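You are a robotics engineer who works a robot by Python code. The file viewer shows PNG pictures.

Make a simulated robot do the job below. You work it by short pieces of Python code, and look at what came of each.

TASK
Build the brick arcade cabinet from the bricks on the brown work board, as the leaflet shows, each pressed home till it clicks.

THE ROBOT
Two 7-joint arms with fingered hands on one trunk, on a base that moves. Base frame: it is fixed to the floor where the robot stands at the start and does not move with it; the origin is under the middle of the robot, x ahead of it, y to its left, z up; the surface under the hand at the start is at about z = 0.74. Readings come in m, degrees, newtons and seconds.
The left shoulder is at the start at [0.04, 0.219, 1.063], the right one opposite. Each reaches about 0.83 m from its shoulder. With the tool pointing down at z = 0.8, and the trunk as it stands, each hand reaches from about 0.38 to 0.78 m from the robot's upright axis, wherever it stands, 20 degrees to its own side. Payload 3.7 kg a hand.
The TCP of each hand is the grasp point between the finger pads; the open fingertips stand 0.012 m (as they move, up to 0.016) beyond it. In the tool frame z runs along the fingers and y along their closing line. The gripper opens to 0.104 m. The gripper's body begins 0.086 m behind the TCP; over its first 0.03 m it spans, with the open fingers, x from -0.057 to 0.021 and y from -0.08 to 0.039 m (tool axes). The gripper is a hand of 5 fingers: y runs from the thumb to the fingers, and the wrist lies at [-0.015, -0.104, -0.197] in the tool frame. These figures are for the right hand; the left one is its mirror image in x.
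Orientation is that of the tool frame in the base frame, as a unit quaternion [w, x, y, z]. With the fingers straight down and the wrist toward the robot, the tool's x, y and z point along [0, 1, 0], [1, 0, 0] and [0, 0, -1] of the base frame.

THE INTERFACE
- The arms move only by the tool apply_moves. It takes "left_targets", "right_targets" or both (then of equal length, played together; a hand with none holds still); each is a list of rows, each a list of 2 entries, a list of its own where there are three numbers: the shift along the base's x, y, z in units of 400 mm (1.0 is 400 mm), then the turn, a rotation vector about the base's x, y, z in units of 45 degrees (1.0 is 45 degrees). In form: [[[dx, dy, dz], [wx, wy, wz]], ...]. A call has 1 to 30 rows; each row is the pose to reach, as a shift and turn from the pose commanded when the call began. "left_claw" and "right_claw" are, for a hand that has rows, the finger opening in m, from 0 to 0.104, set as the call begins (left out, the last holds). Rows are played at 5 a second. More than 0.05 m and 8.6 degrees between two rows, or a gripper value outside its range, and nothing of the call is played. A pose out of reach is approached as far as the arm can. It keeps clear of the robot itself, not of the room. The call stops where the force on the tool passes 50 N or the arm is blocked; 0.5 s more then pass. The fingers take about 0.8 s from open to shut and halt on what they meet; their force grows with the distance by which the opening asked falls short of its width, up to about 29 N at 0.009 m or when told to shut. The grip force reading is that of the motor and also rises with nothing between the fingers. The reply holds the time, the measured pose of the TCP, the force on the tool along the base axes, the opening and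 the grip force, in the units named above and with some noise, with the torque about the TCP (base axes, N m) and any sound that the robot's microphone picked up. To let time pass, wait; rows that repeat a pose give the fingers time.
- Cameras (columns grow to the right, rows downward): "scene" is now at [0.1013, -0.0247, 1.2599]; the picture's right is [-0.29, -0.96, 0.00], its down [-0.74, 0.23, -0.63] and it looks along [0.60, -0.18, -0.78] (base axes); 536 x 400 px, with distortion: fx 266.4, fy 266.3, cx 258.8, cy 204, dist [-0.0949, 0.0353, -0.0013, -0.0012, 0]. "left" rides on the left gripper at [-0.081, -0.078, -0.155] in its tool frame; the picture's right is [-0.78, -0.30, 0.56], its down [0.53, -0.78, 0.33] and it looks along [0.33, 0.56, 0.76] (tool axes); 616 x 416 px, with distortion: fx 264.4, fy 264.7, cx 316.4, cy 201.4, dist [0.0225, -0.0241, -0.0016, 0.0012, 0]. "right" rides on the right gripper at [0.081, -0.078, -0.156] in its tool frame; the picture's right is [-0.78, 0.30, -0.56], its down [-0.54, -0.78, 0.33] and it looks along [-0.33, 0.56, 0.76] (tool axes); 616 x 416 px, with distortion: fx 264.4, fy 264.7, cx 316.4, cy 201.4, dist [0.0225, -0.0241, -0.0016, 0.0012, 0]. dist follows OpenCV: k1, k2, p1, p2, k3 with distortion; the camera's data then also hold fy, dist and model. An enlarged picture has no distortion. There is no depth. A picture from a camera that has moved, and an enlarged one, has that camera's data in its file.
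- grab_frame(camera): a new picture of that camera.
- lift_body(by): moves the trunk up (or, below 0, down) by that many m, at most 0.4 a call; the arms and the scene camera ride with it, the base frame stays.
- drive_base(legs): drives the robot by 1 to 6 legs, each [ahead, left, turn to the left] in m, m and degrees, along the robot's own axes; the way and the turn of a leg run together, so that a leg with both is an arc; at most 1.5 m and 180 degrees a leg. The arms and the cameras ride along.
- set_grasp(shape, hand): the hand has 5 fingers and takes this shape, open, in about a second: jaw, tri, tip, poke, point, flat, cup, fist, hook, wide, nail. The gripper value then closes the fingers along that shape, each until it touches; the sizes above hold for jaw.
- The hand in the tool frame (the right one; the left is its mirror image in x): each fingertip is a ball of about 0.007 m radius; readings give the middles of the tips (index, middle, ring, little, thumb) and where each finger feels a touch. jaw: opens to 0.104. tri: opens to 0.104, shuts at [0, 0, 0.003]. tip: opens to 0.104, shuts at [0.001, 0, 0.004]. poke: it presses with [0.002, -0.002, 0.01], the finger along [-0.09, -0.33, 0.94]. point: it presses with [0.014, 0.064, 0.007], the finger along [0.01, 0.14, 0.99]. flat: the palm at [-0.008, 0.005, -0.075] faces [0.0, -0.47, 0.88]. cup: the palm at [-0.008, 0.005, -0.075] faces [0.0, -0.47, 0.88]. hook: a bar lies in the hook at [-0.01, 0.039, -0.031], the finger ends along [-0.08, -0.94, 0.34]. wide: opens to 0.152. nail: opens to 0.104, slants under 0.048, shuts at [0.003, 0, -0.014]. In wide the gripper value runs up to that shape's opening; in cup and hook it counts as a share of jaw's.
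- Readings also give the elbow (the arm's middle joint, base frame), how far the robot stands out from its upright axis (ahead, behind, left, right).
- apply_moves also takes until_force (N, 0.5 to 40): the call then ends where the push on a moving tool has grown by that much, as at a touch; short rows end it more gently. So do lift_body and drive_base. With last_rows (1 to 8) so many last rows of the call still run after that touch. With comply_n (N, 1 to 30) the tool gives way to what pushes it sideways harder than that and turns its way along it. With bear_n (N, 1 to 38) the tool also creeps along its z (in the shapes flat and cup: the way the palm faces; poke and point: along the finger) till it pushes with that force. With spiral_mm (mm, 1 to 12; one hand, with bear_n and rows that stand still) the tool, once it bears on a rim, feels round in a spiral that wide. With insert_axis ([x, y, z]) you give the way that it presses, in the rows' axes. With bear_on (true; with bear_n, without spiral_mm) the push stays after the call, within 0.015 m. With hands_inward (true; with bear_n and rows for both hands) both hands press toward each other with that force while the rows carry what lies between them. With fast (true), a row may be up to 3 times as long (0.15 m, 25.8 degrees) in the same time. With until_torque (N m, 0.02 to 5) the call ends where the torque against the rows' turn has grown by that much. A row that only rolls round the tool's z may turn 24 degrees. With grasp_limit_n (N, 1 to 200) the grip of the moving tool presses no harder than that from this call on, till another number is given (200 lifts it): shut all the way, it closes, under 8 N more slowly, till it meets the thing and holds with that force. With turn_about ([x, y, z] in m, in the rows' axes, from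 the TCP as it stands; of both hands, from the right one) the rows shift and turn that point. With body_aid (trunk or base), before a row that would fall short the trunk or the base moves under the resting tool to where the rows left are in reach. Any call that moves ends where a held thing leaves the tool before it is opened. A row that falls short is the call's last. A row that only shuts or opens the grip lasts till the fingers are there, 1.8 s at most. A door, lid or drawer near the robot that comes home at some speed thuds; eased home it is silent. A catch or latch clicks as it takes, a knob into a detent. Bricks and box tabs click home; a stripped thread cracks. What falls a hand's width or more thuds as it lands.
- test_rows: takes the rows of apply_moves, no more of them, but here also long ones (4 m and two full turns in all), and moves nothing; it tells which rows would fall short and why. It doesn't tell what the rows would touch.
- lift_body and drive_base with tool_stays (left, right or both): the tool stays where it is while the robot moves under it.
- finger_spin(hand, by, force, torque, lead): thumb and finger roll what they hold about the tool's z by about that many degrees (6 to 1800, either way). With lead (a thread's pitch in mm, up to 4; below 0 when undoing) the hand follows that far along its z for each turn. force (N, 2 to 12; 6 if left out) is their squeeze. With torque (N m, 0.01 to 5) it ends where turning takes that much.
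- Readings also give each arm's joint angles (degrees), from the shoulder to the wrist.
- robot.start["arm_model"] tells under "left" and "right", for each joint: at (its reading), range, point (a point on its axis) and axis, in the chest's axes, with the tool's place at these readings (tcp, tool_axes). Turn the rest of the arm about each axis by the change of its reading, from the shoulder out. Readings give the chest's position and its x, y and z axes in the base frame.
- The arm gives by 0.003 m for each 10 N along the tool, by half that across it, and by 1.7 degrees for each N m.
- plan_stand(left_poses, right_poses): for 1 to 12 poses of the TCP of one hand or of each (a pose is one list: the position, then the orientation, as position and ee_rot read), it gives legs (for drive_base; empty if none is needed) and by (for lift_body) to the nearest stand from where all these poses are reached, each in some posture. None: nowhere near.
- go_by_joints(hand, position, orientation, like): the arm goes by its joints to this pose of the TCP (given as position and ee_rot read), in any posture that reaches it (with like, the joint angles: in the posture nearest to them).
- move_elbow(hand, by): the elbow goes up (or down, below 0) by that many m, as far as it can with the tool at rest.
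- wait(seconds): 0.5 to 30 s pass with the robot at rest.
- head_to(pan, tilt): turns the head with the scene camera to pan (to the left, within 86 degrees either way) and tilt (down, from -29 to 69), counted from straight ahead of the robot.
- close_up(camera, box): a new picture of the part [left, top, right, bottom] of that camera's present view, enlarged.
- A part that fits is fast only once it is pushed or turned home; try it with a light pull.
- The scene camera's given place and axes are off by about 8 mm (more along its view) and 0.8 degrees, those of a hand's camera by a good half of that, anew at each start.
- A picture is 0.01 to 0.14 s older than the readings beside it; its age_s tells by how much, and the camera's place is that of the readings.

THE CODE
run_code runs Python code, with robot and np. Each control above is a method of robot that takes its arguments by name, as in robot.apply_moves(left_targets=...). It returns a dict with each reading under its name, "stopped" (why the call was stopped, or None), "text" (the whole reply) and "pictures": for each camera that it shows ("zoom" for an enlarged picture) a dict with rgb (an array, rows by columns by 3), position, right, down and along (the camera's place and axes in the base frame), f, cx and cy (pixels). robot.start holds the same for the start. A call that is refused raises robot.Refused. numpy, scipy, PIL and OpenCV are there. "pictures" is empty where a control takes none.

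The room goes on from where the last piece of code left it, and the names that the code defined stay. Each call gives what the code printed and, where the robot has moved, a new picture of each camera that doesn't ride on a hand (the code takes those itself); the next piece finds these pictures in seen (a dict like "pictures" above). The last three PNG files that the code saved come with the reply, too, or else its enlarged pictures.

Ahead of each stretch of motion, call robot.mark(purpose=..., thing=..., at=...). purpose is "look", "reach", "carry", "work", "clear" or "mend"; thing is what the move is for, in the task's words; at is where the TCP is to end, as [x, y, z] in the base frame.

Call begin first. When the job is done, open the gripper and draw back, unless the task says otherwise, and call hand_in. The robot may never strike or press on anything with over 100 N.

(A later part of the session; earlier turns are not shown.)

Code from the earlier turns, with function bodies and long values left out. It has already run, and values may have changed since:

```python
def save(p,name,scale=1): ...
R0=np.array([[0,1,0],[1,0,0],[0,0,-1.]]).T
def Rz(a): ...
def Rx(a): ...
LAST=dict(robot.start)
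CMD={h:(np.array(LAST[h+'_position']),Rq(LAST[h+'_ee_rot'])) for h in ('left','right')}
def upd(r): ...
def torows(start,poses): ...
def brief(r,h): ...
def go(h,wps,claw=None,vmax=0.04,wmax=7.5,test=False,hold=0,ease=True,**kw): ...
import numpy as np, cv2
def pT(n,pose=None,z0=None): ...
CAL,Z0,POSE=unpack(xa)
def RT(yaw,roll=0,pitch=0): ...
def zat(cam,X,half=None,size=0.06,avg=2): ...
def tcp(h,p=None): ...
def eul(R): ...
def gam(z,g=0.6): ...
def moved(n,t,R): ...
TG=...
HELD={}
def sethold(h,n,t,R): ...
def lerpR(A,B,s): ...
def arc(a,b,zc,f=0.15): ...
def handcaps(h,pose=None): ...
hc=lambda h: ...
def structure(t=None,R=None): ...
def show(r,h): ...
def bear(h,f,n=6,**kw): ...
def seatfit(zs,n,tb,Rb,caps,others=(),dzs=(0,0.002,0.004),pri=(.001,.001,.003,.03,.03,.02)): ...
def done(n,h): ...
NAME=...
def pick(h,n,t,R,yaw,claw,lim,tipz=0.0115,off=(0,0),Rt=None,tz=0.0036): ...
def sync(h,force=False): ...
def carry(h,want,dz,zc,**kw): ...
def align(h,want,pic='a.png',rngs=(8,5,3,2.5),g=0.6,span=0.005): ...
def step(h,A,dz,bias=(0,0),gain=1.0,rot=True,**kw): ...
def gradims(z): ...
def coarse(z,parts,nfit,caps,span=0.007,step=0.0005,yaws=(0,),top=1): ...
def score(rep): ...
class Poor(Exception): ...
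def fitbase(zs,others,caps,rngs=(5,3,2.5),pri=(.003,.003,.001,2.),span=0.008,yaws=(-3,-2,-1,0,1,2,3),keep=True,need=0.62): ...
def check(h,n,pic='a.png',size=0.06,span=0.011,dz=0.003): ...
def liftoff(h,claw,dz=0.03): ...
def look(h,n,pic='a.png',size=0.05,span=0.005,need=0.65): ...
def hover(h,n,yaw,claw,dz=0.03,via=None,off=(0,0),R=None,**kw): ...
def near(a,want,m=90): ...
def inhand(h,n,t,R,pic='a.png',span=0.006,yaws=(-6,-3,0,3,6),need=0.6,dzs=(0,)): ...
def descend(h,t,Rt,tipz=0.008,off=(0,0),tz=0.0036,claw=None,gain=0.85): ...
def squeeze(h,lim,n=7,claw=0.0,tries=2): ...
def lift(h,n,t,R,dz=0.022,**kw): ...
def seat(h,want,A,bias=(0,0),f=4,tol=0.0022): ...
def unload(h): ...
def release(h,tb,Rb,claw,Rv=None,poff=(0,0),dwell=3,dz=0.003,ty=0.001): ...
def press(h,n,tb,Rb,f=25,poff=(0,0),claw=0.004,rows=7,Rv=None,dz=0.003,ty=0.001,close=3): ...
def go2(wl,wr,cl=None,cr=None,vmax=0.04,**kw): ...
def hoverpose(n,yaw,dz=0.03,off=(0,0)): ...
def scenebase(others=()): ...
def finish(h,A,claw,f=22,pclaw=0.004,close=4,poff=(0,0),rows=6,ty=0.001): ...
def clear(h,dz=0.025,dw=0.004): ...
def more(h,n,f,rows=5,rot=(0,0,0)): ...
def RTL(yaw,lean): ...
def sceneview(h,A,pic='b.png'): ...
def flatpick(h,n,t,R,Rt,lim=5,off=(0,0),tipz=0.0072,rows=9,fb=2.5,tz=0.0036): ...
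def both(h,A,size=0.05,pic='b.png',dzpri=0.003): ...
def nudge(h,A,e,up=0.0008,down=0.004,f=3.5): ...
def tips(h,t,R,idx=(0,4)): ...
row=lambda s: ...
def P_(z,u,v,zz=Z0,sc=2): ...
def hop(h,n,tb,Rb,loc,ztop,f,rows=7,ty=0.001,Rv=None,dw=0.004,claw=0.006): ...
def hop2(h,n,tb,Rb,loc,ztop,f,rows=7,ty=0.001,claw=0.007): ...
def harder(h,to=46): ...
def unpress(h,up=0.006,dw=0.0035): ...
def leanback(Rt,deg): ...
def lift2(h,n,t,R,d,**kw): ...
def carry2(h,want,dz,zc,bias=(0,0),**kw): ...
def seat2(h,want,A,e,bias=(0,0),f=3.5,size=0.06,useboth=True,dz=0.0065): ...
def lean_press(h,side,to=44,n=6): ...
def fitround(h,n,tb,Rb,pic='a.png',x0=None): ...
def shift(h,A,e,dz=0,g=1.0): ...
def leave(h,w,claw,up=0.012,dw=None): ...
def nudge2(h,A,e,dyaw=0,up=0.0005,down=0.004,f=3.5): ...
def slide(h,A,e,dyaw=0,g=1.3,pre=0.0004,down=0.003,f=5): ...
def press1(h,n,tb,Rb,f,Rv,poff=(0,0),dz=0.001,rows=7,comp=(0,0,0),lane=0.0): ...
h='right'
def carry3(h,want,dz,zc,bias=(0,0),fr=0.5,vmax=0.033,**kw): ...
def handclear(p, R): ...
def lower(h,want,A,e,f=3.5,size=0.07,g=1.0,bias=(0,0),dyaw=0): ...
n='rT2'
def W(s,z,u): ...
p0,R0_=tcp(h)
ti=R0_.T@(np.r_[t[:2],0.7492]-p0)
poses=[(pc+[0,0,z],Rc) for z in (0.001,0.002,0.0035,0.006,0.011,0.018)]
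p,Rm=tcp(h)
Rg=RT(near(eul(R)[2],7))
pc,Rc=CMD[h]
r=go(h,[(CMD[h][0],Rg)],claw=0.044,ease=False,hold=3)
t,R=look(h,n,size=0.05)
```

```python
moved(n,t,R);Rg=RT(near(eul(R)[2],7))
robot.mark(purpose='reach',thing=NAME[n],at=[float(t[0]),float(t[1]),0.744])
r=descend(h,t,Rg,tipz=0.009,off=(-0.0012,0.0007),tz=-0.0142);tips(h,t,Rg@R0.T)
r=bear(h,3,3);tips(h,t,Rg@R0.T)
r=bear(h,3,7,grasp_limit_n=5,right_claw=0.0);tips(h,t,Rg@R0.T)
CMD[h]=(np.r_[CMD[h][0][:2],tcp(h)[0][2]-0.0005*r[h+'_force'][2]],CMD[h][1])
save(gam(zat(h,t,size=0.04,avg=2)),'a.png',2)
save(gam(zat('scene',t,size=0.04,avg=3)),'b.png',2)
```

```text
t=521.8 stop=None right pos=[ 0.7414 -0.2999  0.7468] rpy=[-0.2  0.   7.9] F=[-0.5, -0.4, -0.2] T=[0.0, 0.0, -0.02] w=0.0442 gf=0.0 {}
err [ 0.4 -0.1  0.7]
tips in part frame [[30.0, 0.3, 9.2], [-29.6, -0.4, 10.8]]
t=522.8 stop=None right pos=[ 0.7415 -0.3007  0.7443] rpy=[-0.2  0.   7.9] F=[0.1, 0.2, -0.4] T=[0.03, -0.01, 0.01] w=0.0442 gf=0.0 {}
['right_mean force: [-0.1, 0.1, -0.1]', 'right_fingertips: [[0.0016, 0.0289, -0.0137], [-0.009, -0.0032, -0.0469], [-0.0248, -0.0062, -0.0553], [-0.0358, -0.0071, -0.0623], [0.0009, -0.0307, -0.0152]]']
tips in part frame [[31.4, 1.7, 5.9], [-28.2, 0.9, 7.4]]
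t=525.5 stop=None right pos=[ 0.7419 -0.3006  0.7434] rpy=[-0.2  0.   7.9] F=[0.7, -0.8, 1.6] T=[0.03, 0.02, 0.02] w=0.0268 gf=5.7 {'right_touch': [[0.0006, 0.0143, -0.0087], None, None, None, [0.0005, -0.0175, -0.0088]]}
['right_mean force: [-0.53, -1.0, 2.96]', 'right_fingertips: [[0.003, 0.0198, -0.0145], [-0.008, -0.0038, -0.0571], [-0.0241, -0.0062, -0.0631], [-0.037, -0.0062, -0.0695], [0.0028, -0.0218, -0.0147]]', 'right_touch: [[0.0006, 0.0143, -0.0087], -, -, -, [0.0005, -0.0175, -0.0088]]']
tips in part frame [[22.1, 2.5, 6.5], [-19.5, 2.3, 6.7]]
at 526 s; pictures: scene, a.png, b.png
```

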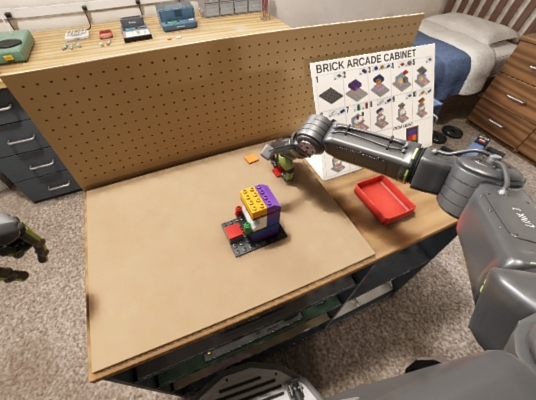

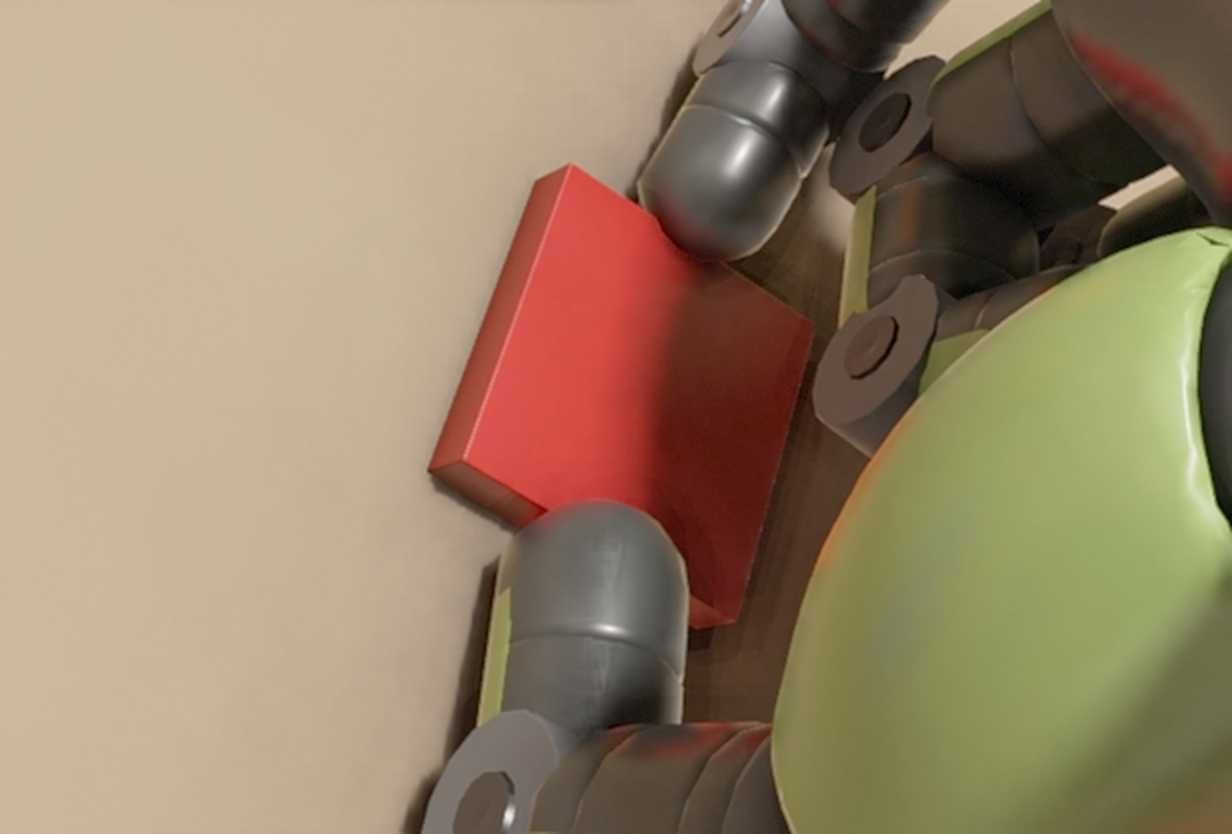

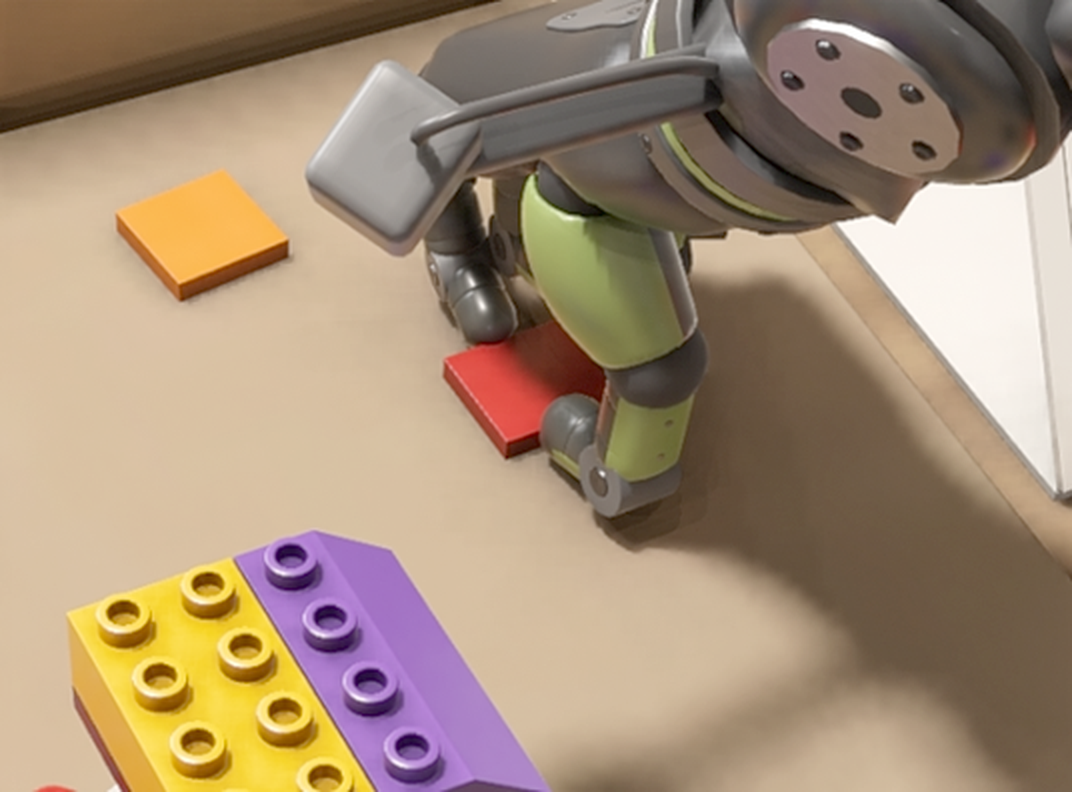

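```python
def liftflat(h,n,t,R,zb=0.7495,d=(0,0),dz=0.026):
    sync(h);p0,R0_=tcp(h);ti=R0_.T@(np.r_[t[:2],zb]-p0);Ri=R0_.T@R
    robot.mark(purpose='carry',thing=NAME[n],at=[float(a) for a in (pT('base')[0]+pT('base')[1]@TG[n][0]+[0,0,-0.005])])
    pc,Rc=CMD[h];poses=[(pc+np.r_[np.array(d)*s,z],Rc) for s,z in ((0,0.004),(0.2,0.011),(0.6,0.019),(1,dz))]
    r=upd(robot.apply_moves(**{h+'_targets':torows(CMD[h],poses)}));brief(r,h);show(r,h)
    if r['stopped']: sync(h,True);return None
    CMD[h]=poses[-1];sync(h);p,Rm=tcp(h);F=np.array(LAST[h+'_fingertips']);ti[1]=(F[0][1]+F[4][1])/2
    return inhand(h,n,p+Rm@ti,Rm@Ri,dzs=(0,0.002,-0.002))
res=liftflat(h,n,t,R)
p,Rm=tcp(h);save(gam(zat('scene',p+[0,0,0.008],size=0.04,avg=3)),'b.png',2)
```

```text
t=526.7 stop=None right pos=[ 0.7413 -0.2999  0.7676] rpy=[-0.2  0.   7.9] F=[0.0, -0.6, -0.1] T=[0.01, -0.01, -0.01] w=0.0264 gf=4.9 {'right_touch': [[-0.0008, 0.0156, -0.0093], None, None, None, [-0.0002, -0.0171, -0.0077]]}
['right_fingertips: [[0.003, 0.0198, -0.0145], [-0.008, -0.0038, -0.0571], [-0.0241, -0.0062, -0.0631], [-0.037, -0.0062, -0.0695], [0.0028, -0.0218, -0.0147]]', 'right_touch: [[-0.0008, 0.0156, -0.0093], -, -, -, [-0.0002, -0.0171, -0.0077]]']
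score 1.0
in hand rT2 [ 1.5 -1.  -7.2] [  0.88  -4.95 -89.82]
at 527 s; pictures: scene, a.png, b.png
```

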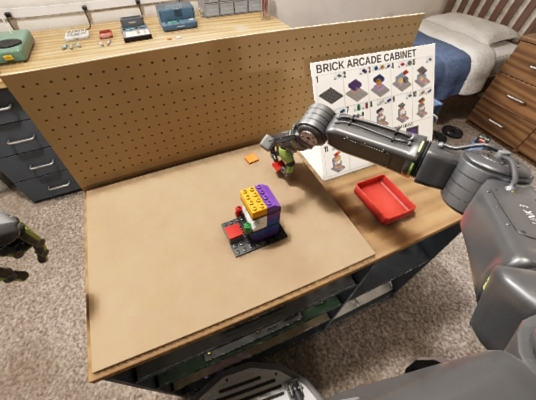

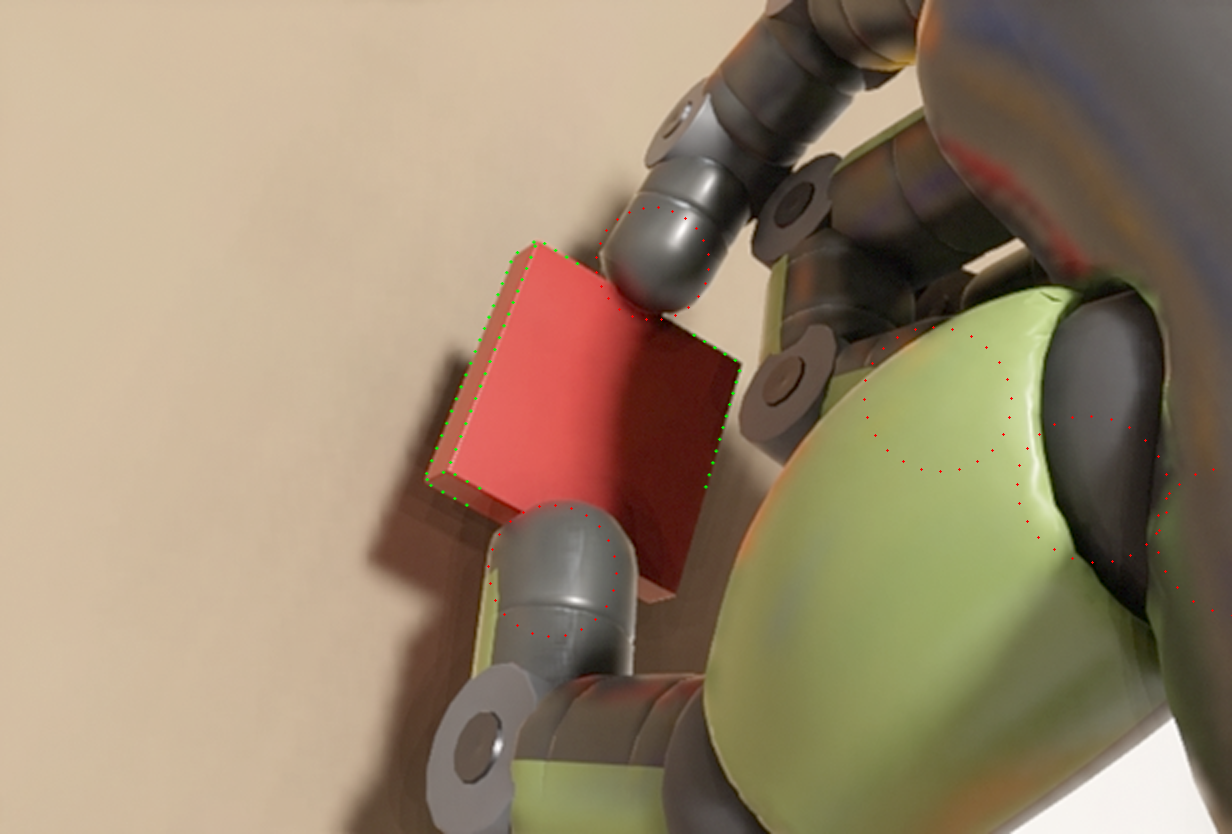

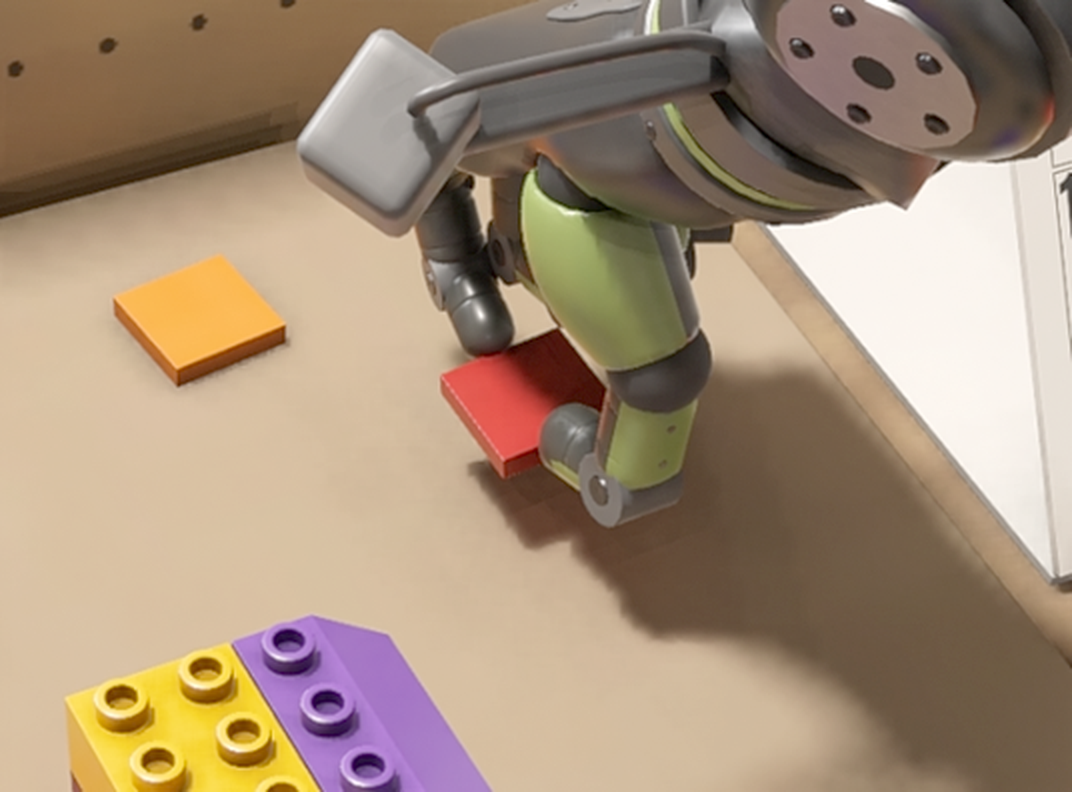

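```python
carry3(h,8,0.013,0.882,fr=0.42,vmax=0.028)
A=align(h,8);e=both(h,A,size=0.06)
```

```text
hand yaw [4.95 0.9  7.25]
t=529.3 stop=None right pos=[ 0.5917 -0.1734  0.8713] rpy=[4.8 1.  7.3] F=[0.2, -0.4, 0.3] T=[0.01, 0.02, 0.01] w=0.0265 gf=5.7 {'right_touch': [[-0.0019, 0.0145, -0.0095], None, None, None, [-0.001, -0.0163, -0.0074]]}
err [ 0.4 -0.  -1.2]
fit: [(0, 70, 0.27, 0.89)]
in hand rT2 [ 1.7 -1.3 -7.6] [  0.95  -7.6  -89.83]
base offset [-0.71 -0.44 -0.    0.03] score 0.83
base now [  0.5737  -0.1756 -82.54  ]
part off seat (plate axes, mm) [-0.44  0.91 12.23] turn [-2.66 -0.2   0.17] sd [0.73 0.45 1.26] [1.3  1.36 0.58]
base offset [0.69 0.22 0.11 0.06] score 0.88
both: off seat [-0.12  1.14 11.72] turn [-0.3  -3.84  0.14] sd [0.37 0.54 0.85] score 0.96
at 529 s; pictures: scene, a.png, b.png
```

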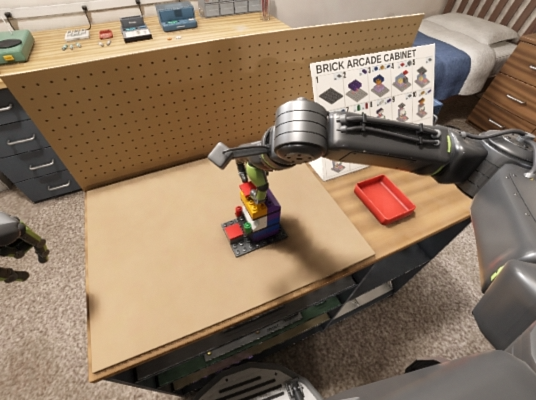

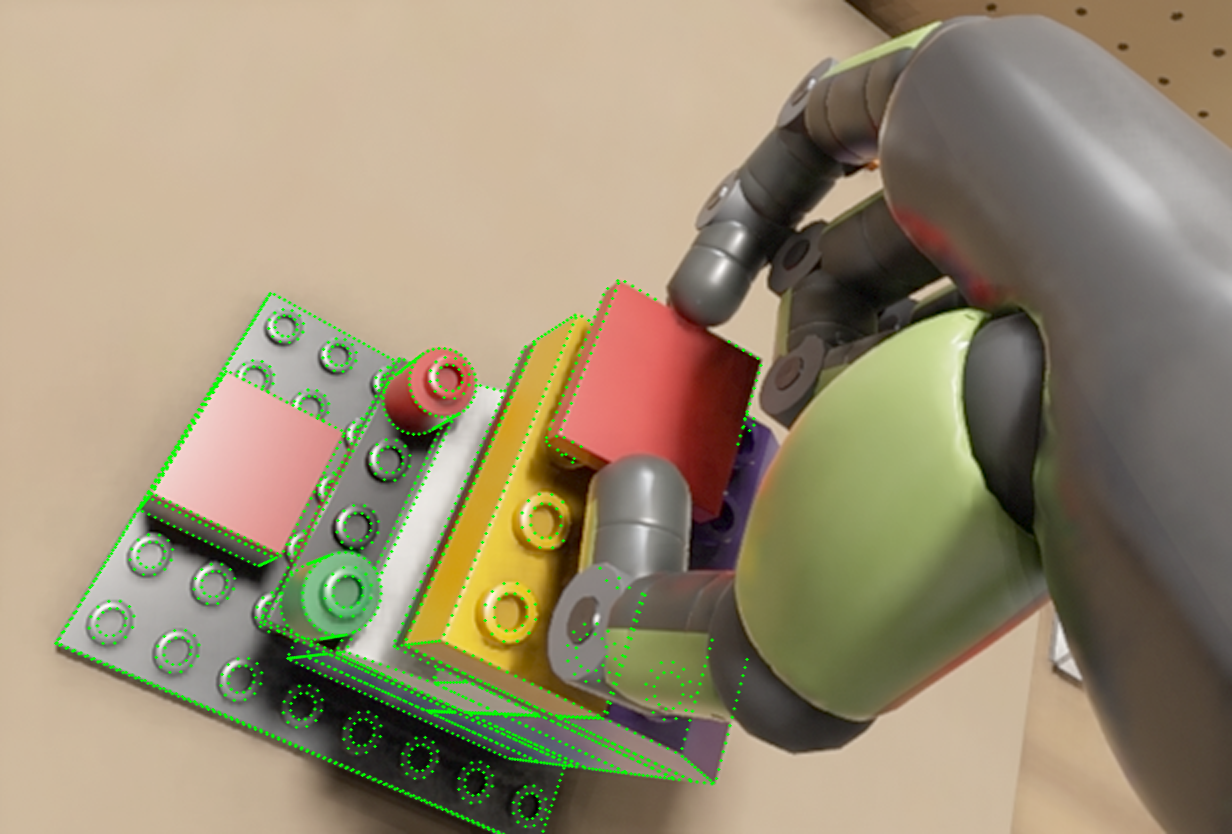

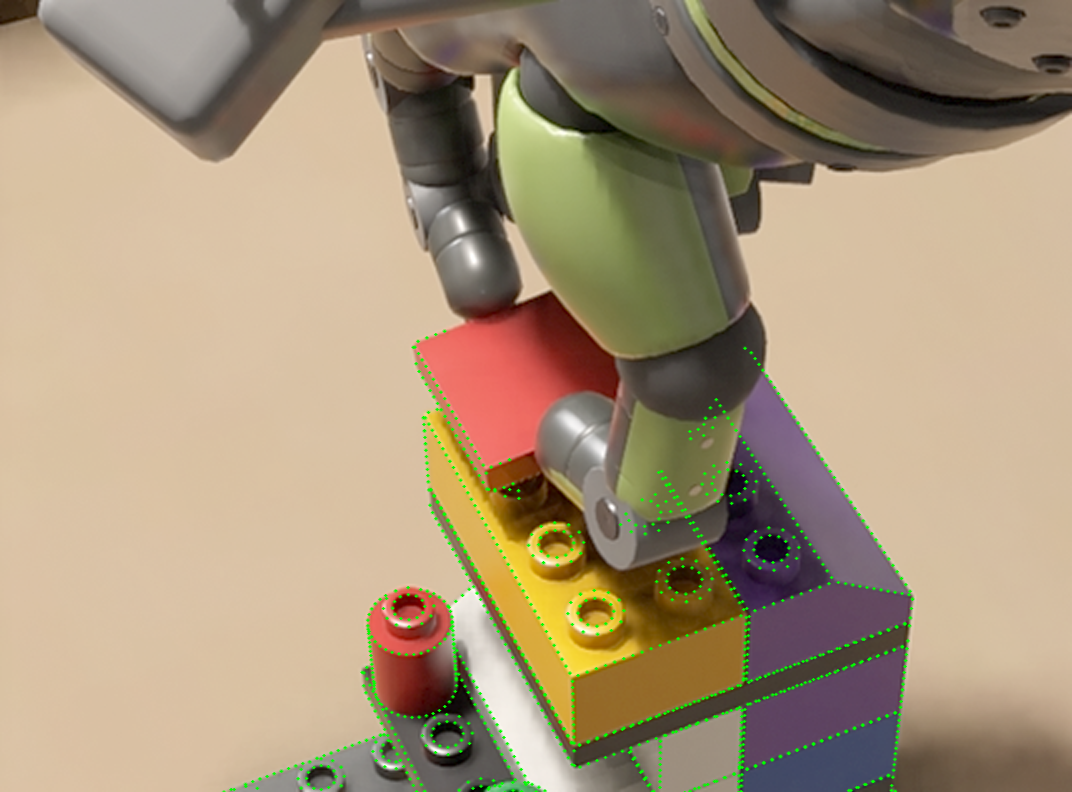

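```python
A,e=lower(h,8,A,e,f=2.5,size=0.05,g=0.85)
```

```text
t=531.1 stop=stopped in row 6 (right hand): the force on the tool changed by as much as was asked; the commanded pose now lies on the row's line, as far along as the tool got right pos=[ 0.5902 -0.1728  0.8628] rpy=[4.9 1.1 7.3] F=[0.5, -0.4, 1.0] T=[0.01, 0.03, 0.01] w=0.0267 gf=4.7 {'right_touch': [[-0.0007, 0.0148, -0.0091], None, None, None, [-0.0011, -0.0171, -0.0074]]}
fit: [(0, 69, 0.15, 0.94)]
in hand rT2 [ 1.4 -1.1 -7.5] [  0.58  -5.94 -90.22]
base offset [-0.18  0.57 -0.08  0.06] score 0.83
base now [  0.5736  -0.175  -82.48  ]
part off seat (plate axes, mm) [ 0.03 -0.22  3.59] turn [-1.09  0.39 -0.32] sd [0.71 0.41 1.18] [1.1  1.22 0.56]
base offset [0.25 0.49 0.04 0.1 ] score 0.88
both: off seat [ 0.01 -0.16  3.45] turn [-0.4  -0.76 -0.26] sd [0.37 0.54 0.85] score 0.93
at 531 s; pictures: scene, a.png, b.png
```

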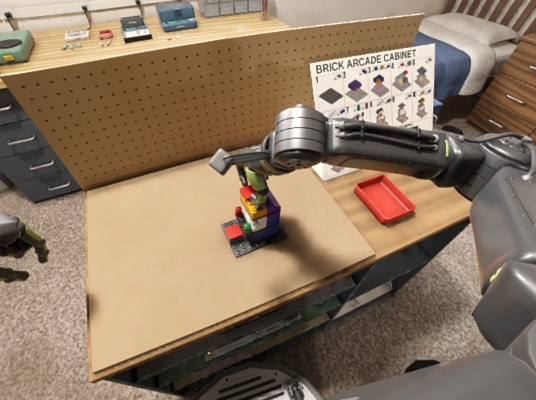

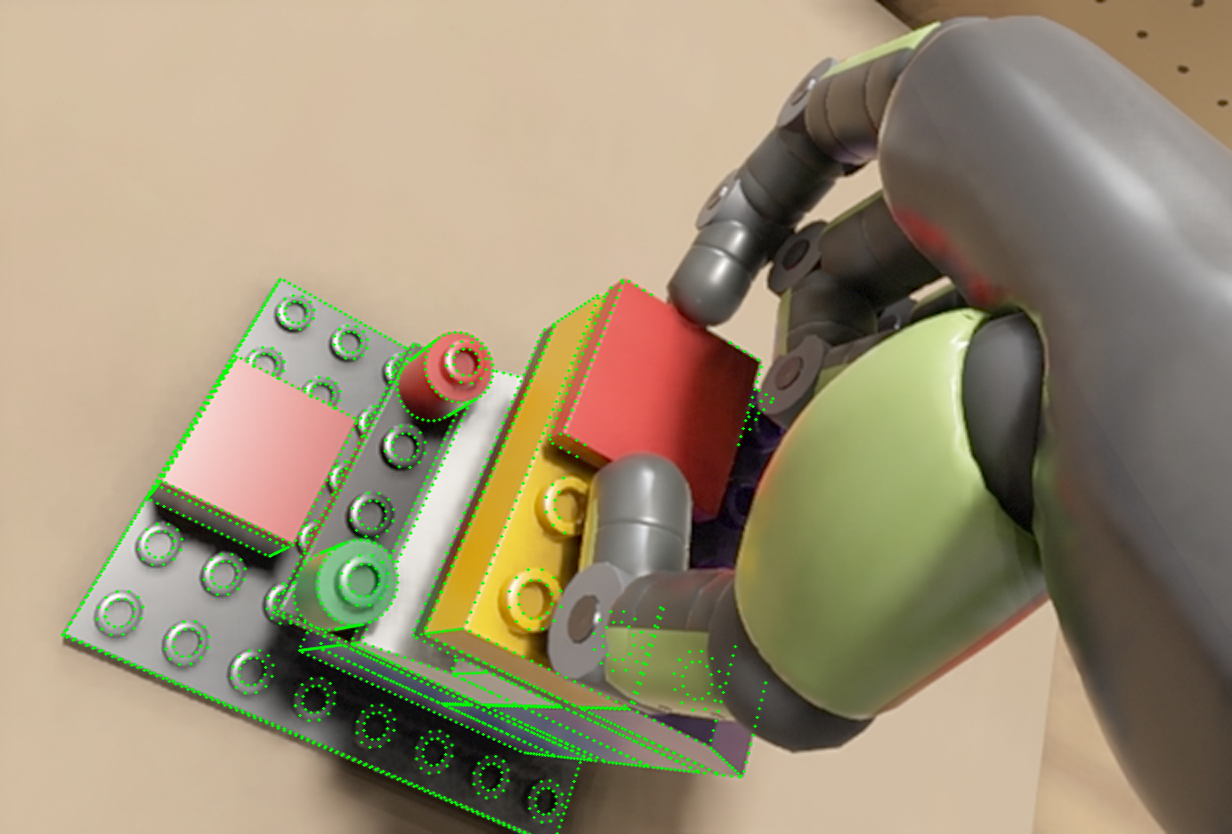

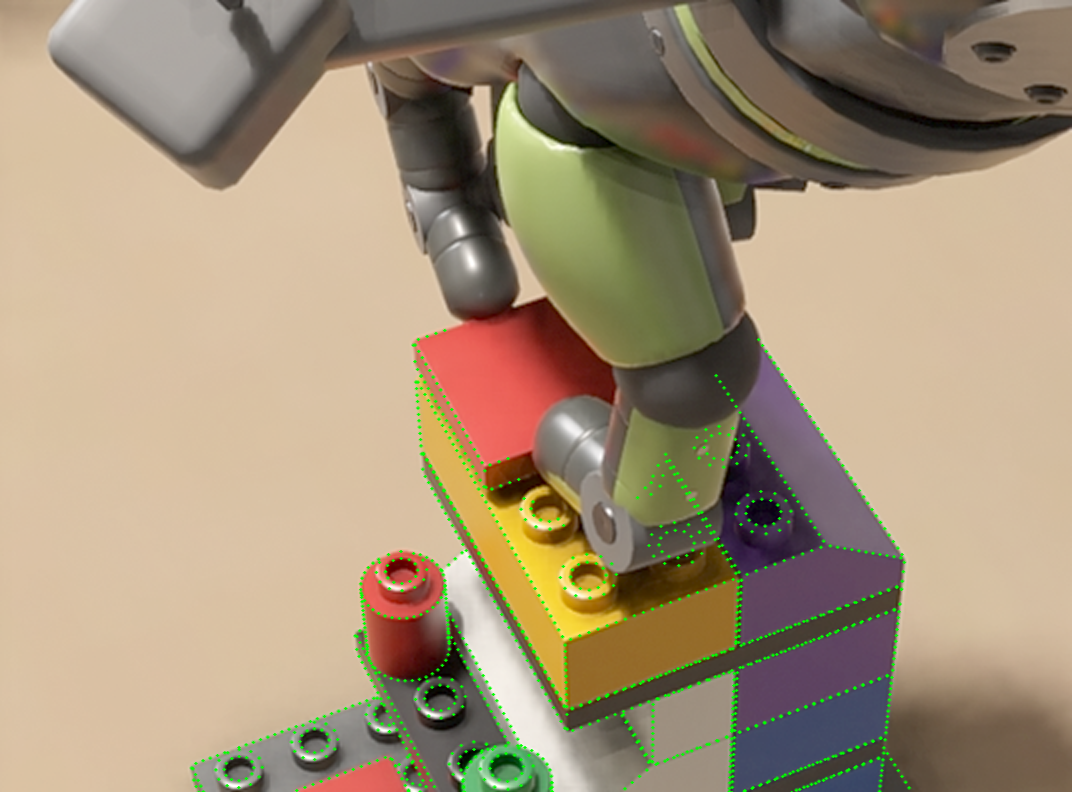

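```python
def tilerelease(h,A,want):
    n=HELD[h][0];tb,Rb=A['tb'],A['Rb'];sync(h);p,Rm=tcp(h);pc,Rc=CMD[h];Rv=RT(near(eul(Rb)[2],want))
    top_=tb+Rb@TG[n][0]-Rv[:,0]*0.0025+Rv[:,1]*0.0008;top_[2]=p[2]+0.0098;top_[:2]+=(pc-p)[:2]*0.5
    sag=float(np.clip(p[2]-pc[2],0,0.004))
    poses=[(pc+[0,0,(sag+0.0005)*s],Rc) for s in (0.6,1.0)]+[(np.r_[pc[:2],p[2]+0.005],Rc),(top_,Rv),(top_,Rv)]
    r=upd(robot.apply_moves(**{h+'_targets':torows(CMD[h],poses),h+'_claw':0.039},grasp_limit_n=200));brief(r,h)
    if r['stopped']: sync(h,True)
    else: CMD[h]=poses[-1]
    tb,Rb,t,R=check(h,n,dz=0.003,pic='b.png');e=Rb.T@(t-(tb+Rb@TG[n][0]));tilt=np.degrees(np.arccos(R[2,2]));print(e,tilt)
    tips(h,tb+Rb@TG[n][0],Rb)
    return tb,Rb,e,tilt
tb,Rb,e,tilt=tilerelease(h,A,8)
```

```text
t=533.1 stop=None right pos=[ 0.591  -0.1759  0.8733] rpy=[-0.1 -0.1  7.3] F=[-0.2, 0.3, 0.1] T=[0.02, 0.01, -0.06] w=0.0397 gf=0.0 {}
base offset [-0.19 -0.22  0.92  0.06] score 0.87
base now [  0.5734  -0.1752 -82.42  ]
base offset [ 0.04 -0.06  0.69 -0.  ] score 0.85
base now [  0.5734  -0.1753 -82.42  ]
rT2 off seat mm [0.17 0.24 2.99] turn [-0.15 -0.59 -0.23] score 0.94 sd z 1.03
[0.00016567 0.00024215 0.00299031] 0.6053648896681639
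tips in part frame [[2.2, 27.8, 19.8], [2.8, -25.9, 21.2]]
at 533 s; pictures: scene, b.png
```

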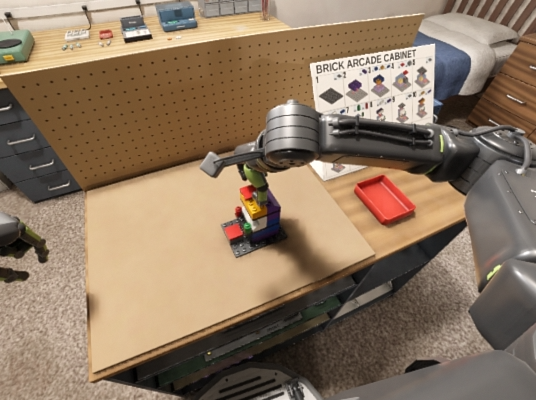

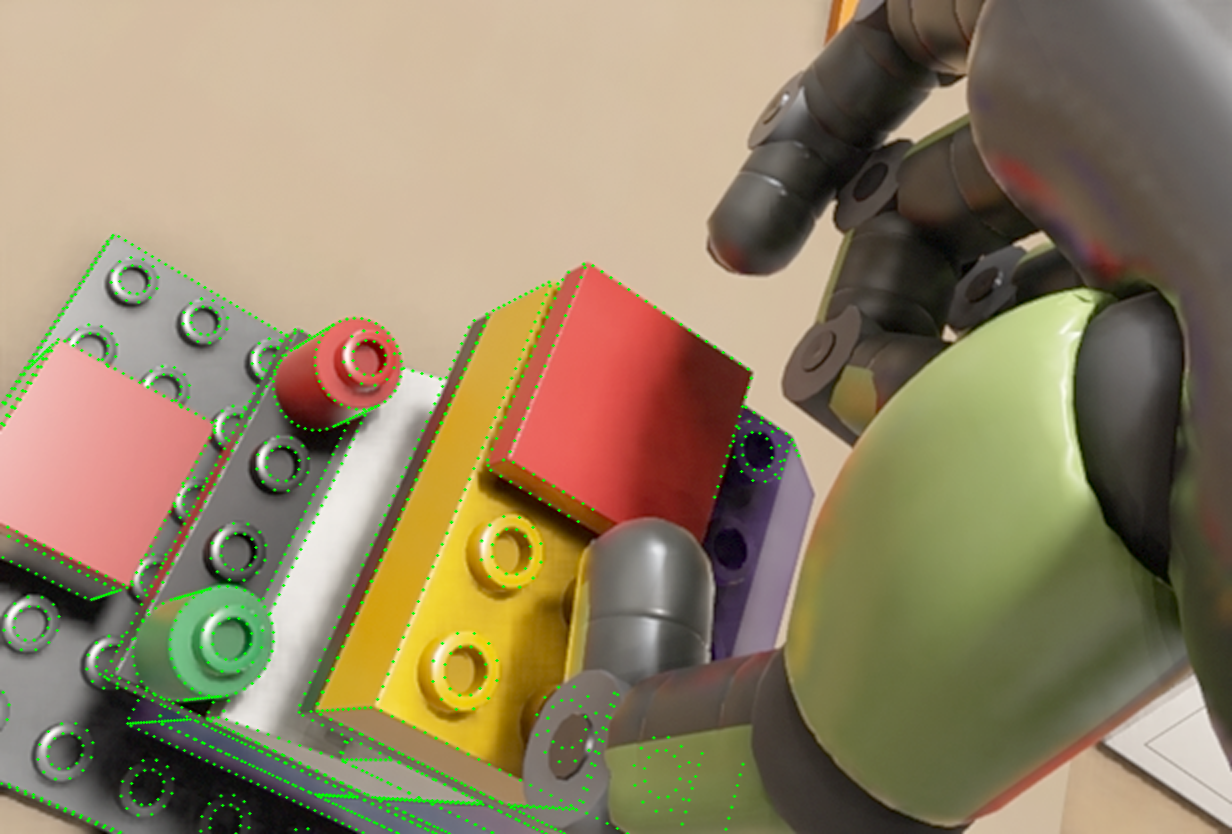

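```python
def tilepress(h,tb,Rb,d,f=24,rows=7):
    n=HELD[h][0];pc,Rc=CMD[h];p,Rm=tcp(h)
    robot.mark(purpose='work',thing=NAME[n],at=[float(a) for a in p-[0,0,0.008]])
    r=go(h,[(pc+Rb@np.array(d),Rc)],claw=0.004,ease=False,hold=3);assert r['stopped'] is None;tips(h,tb+Rb@TG[n][0],Rb)
    r=bear(h,f,rows);sync(h);CMD[h]=(np.r_[CMD[h][0][:2],tcp(h)[0][2]-0.0005*r[h+'_force'][2]],Rc);print('HEARD:',r.get('heard'))
    tb,Rb,t,R=check(h,n,dz=0);tips(h,tb+Rb@TG[n][0],Rb)
    save(gam(zat('scene',tb+Rb@TG[n][0],size=0.045,avg=3)),'b.png',2);return r
r=tilepress(h,tb,Rb,[0,-0.0008,0.0003])
```

```text
t=535.5 stop=None right pos=[ 0.5906 -0.1742  0.8744] rpy=[ 0.1 -0.1  7.3] F=[-0.7, -0.3, -0.1] T=[0.0, -0.01, -0.02] w=0.004 gf=0.1 {}
tips in part frame [[-1.4, 9.6, 19.6], [-0.2, -9.7, 22.5]]
t=537.4 stop=None right pos=[ 0.5941 -0.175   0.8604] rpy=[ 0.4 -1.3  7. ] F=[3.4, -1.6, 19.3] T=[0.12, -0.03, -0.04] w=0.0065 gf=8.4 {'right_touch': [[0.0067, 0.0056, -0.012], None, None, None, [0.0023, -0.0035, -0.0138]], 'heard': 'click'}
['right_mean force: [0.5, -1.11, 12.66]', 'right_fingertips: [[0.0048, 0.0062, -0.0183], [-0.0087, -0.0041, -0.0513], [-0.0245, -0.0068, -0.0607], [-0.0357, -0.0087, -0.0665], [0.0034, -0.0059, -0.0192]]', 'right_touch: [[0.0067, 0.0056, -0.012], -, -, -, [0.0023, -0.0035, -0.0138]]', 'heard: click']
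HEARD: click
base offset [ 0.27  0.38  0.18 -0.13] score 0.87
base now [  0.5737  -0.1749 -82.55  ]
base offset [-0.03  0.01  0.28 -0.  ] score 0.88
base now [  0.5737  -0.1749 -82.55  ]
rT2 off seat mm [ 0.24 -0.04  0.03] turn [-0.22  0.46  0.11] score 0.74 sd z 1.25
tips in part frame [[-1.4, 9.2, 11.0], [-0.0, -2.9, 11.6]]
at 537 s; pictures: scene, a.png, b.png
```

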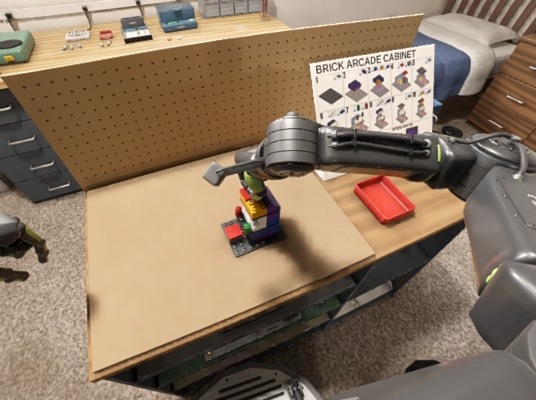

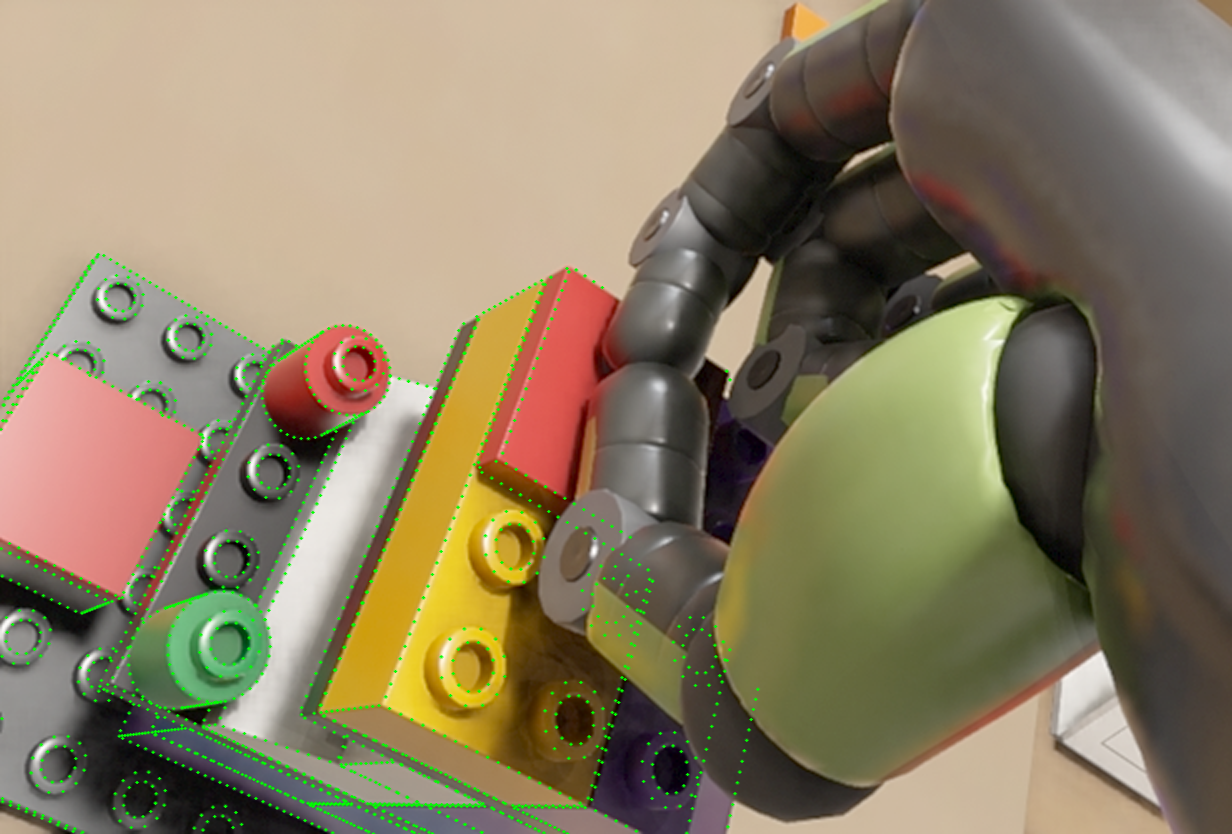

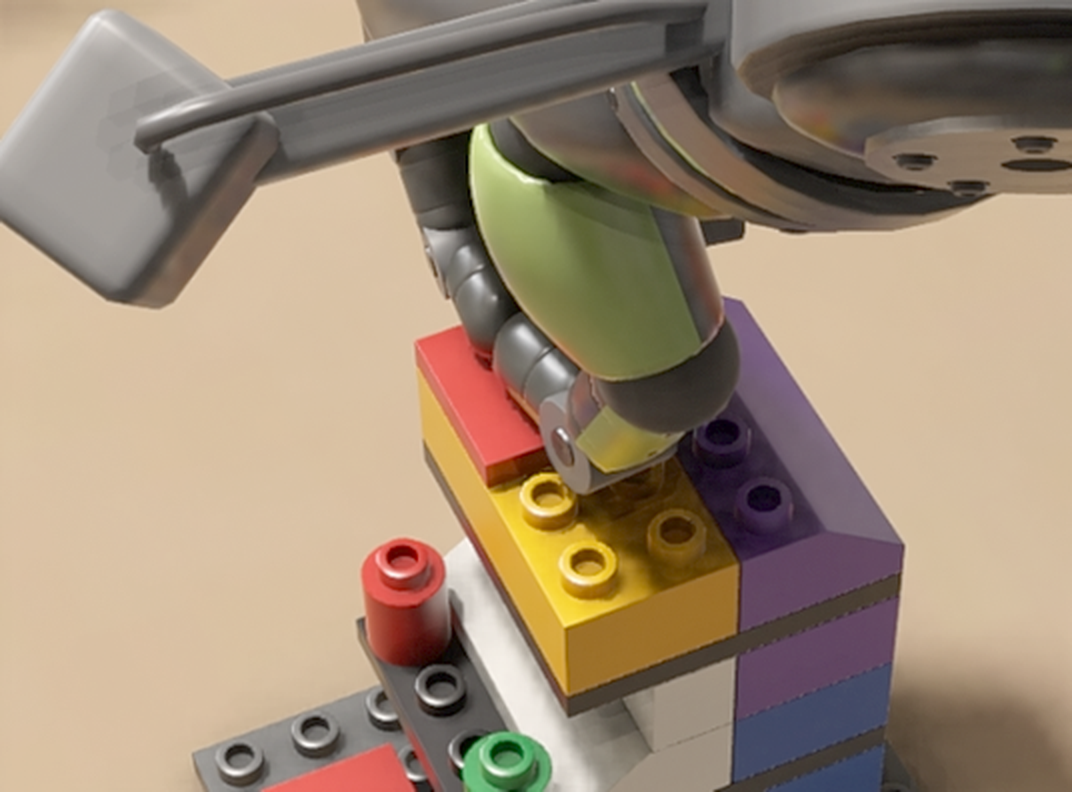

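```python
done('rT2',h)
n='oT';x,y,yw=POSE[n]
leave('right',None,None,up=0.018,dw=0.004);sync(h);print(tcp(h)[0])
robot.mark(purpose='reach',thing=NAME[n],at=[float(x),float(y),0.744])
Rg=RT(near(yw,10));tgt=np.array([x-0.008,y,0.772])
pc,Rc=CMD[h]
def W(s,z,u): q=pc+(tgt-pc)*s;q[2]=z;return (q,lerpR(Rc,Rg,u))
w=[W(0.12,0.884,0.1),W(0.33,0.882,0.35),W(0.62,0.85,0.65),W(0.92,0.797,1.0),(tgt,Rg)]
if tcp(h)[0][2]>0.872:
    r=go(h,w,claw=0.043,vmax=0.035);assert r['stopped'] is None
    sync(h);print(np.round((tcp(h)[0]-tgt)*1000,1),r['right_fingertips'])
    t,R=look(h,n,size=0.05);tips(h,t,Rz(near(eul(R)[2],7)))
    zo=gam(zat(h,t+[0.03,0,0.02],size=0.09,avg=3));save(zo,'b.png',2)
```

```text
t=538.7 stop=None right pos=[ 0.5913 -0.1756  0.8769] rpy=[-0.  -0.2  7.4] F=[-0.2, 0.2, 0.1] T=[-0.03, 0.0, 0.01] w=0.0124 gf=0.1 {}
[ 0.59070277 -0.17785824  0.87551912]
t=541.1 stop=None right pos=[ 0.8099 -0.2405  0.7725] rpy=[-0.  -0.2 14.1] F=[-0.1, -0.5, -0.7] T=[-0.03, -0.01, 0.02] w=0.0423 gf=0.1 {}
[ 0.2  0.6 -0.6] [[0.0006, 0.0288, -0.0128], [-0.0078, -0.0032, -0.0467], [-0.0252, -0.0065, -0.0547], [-0.0358, -0.0079, -0.0615], [0.0016, -0.029, -0.0139]]
oT seen off [-0.41  1.12  0.21  0.35] score 0.98
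tips in part frame [[21.5, 1.7, 32.7], [-36.3, 3.1, 33.8]]
at 541 s; pictures: scene, a.png, b.png
```

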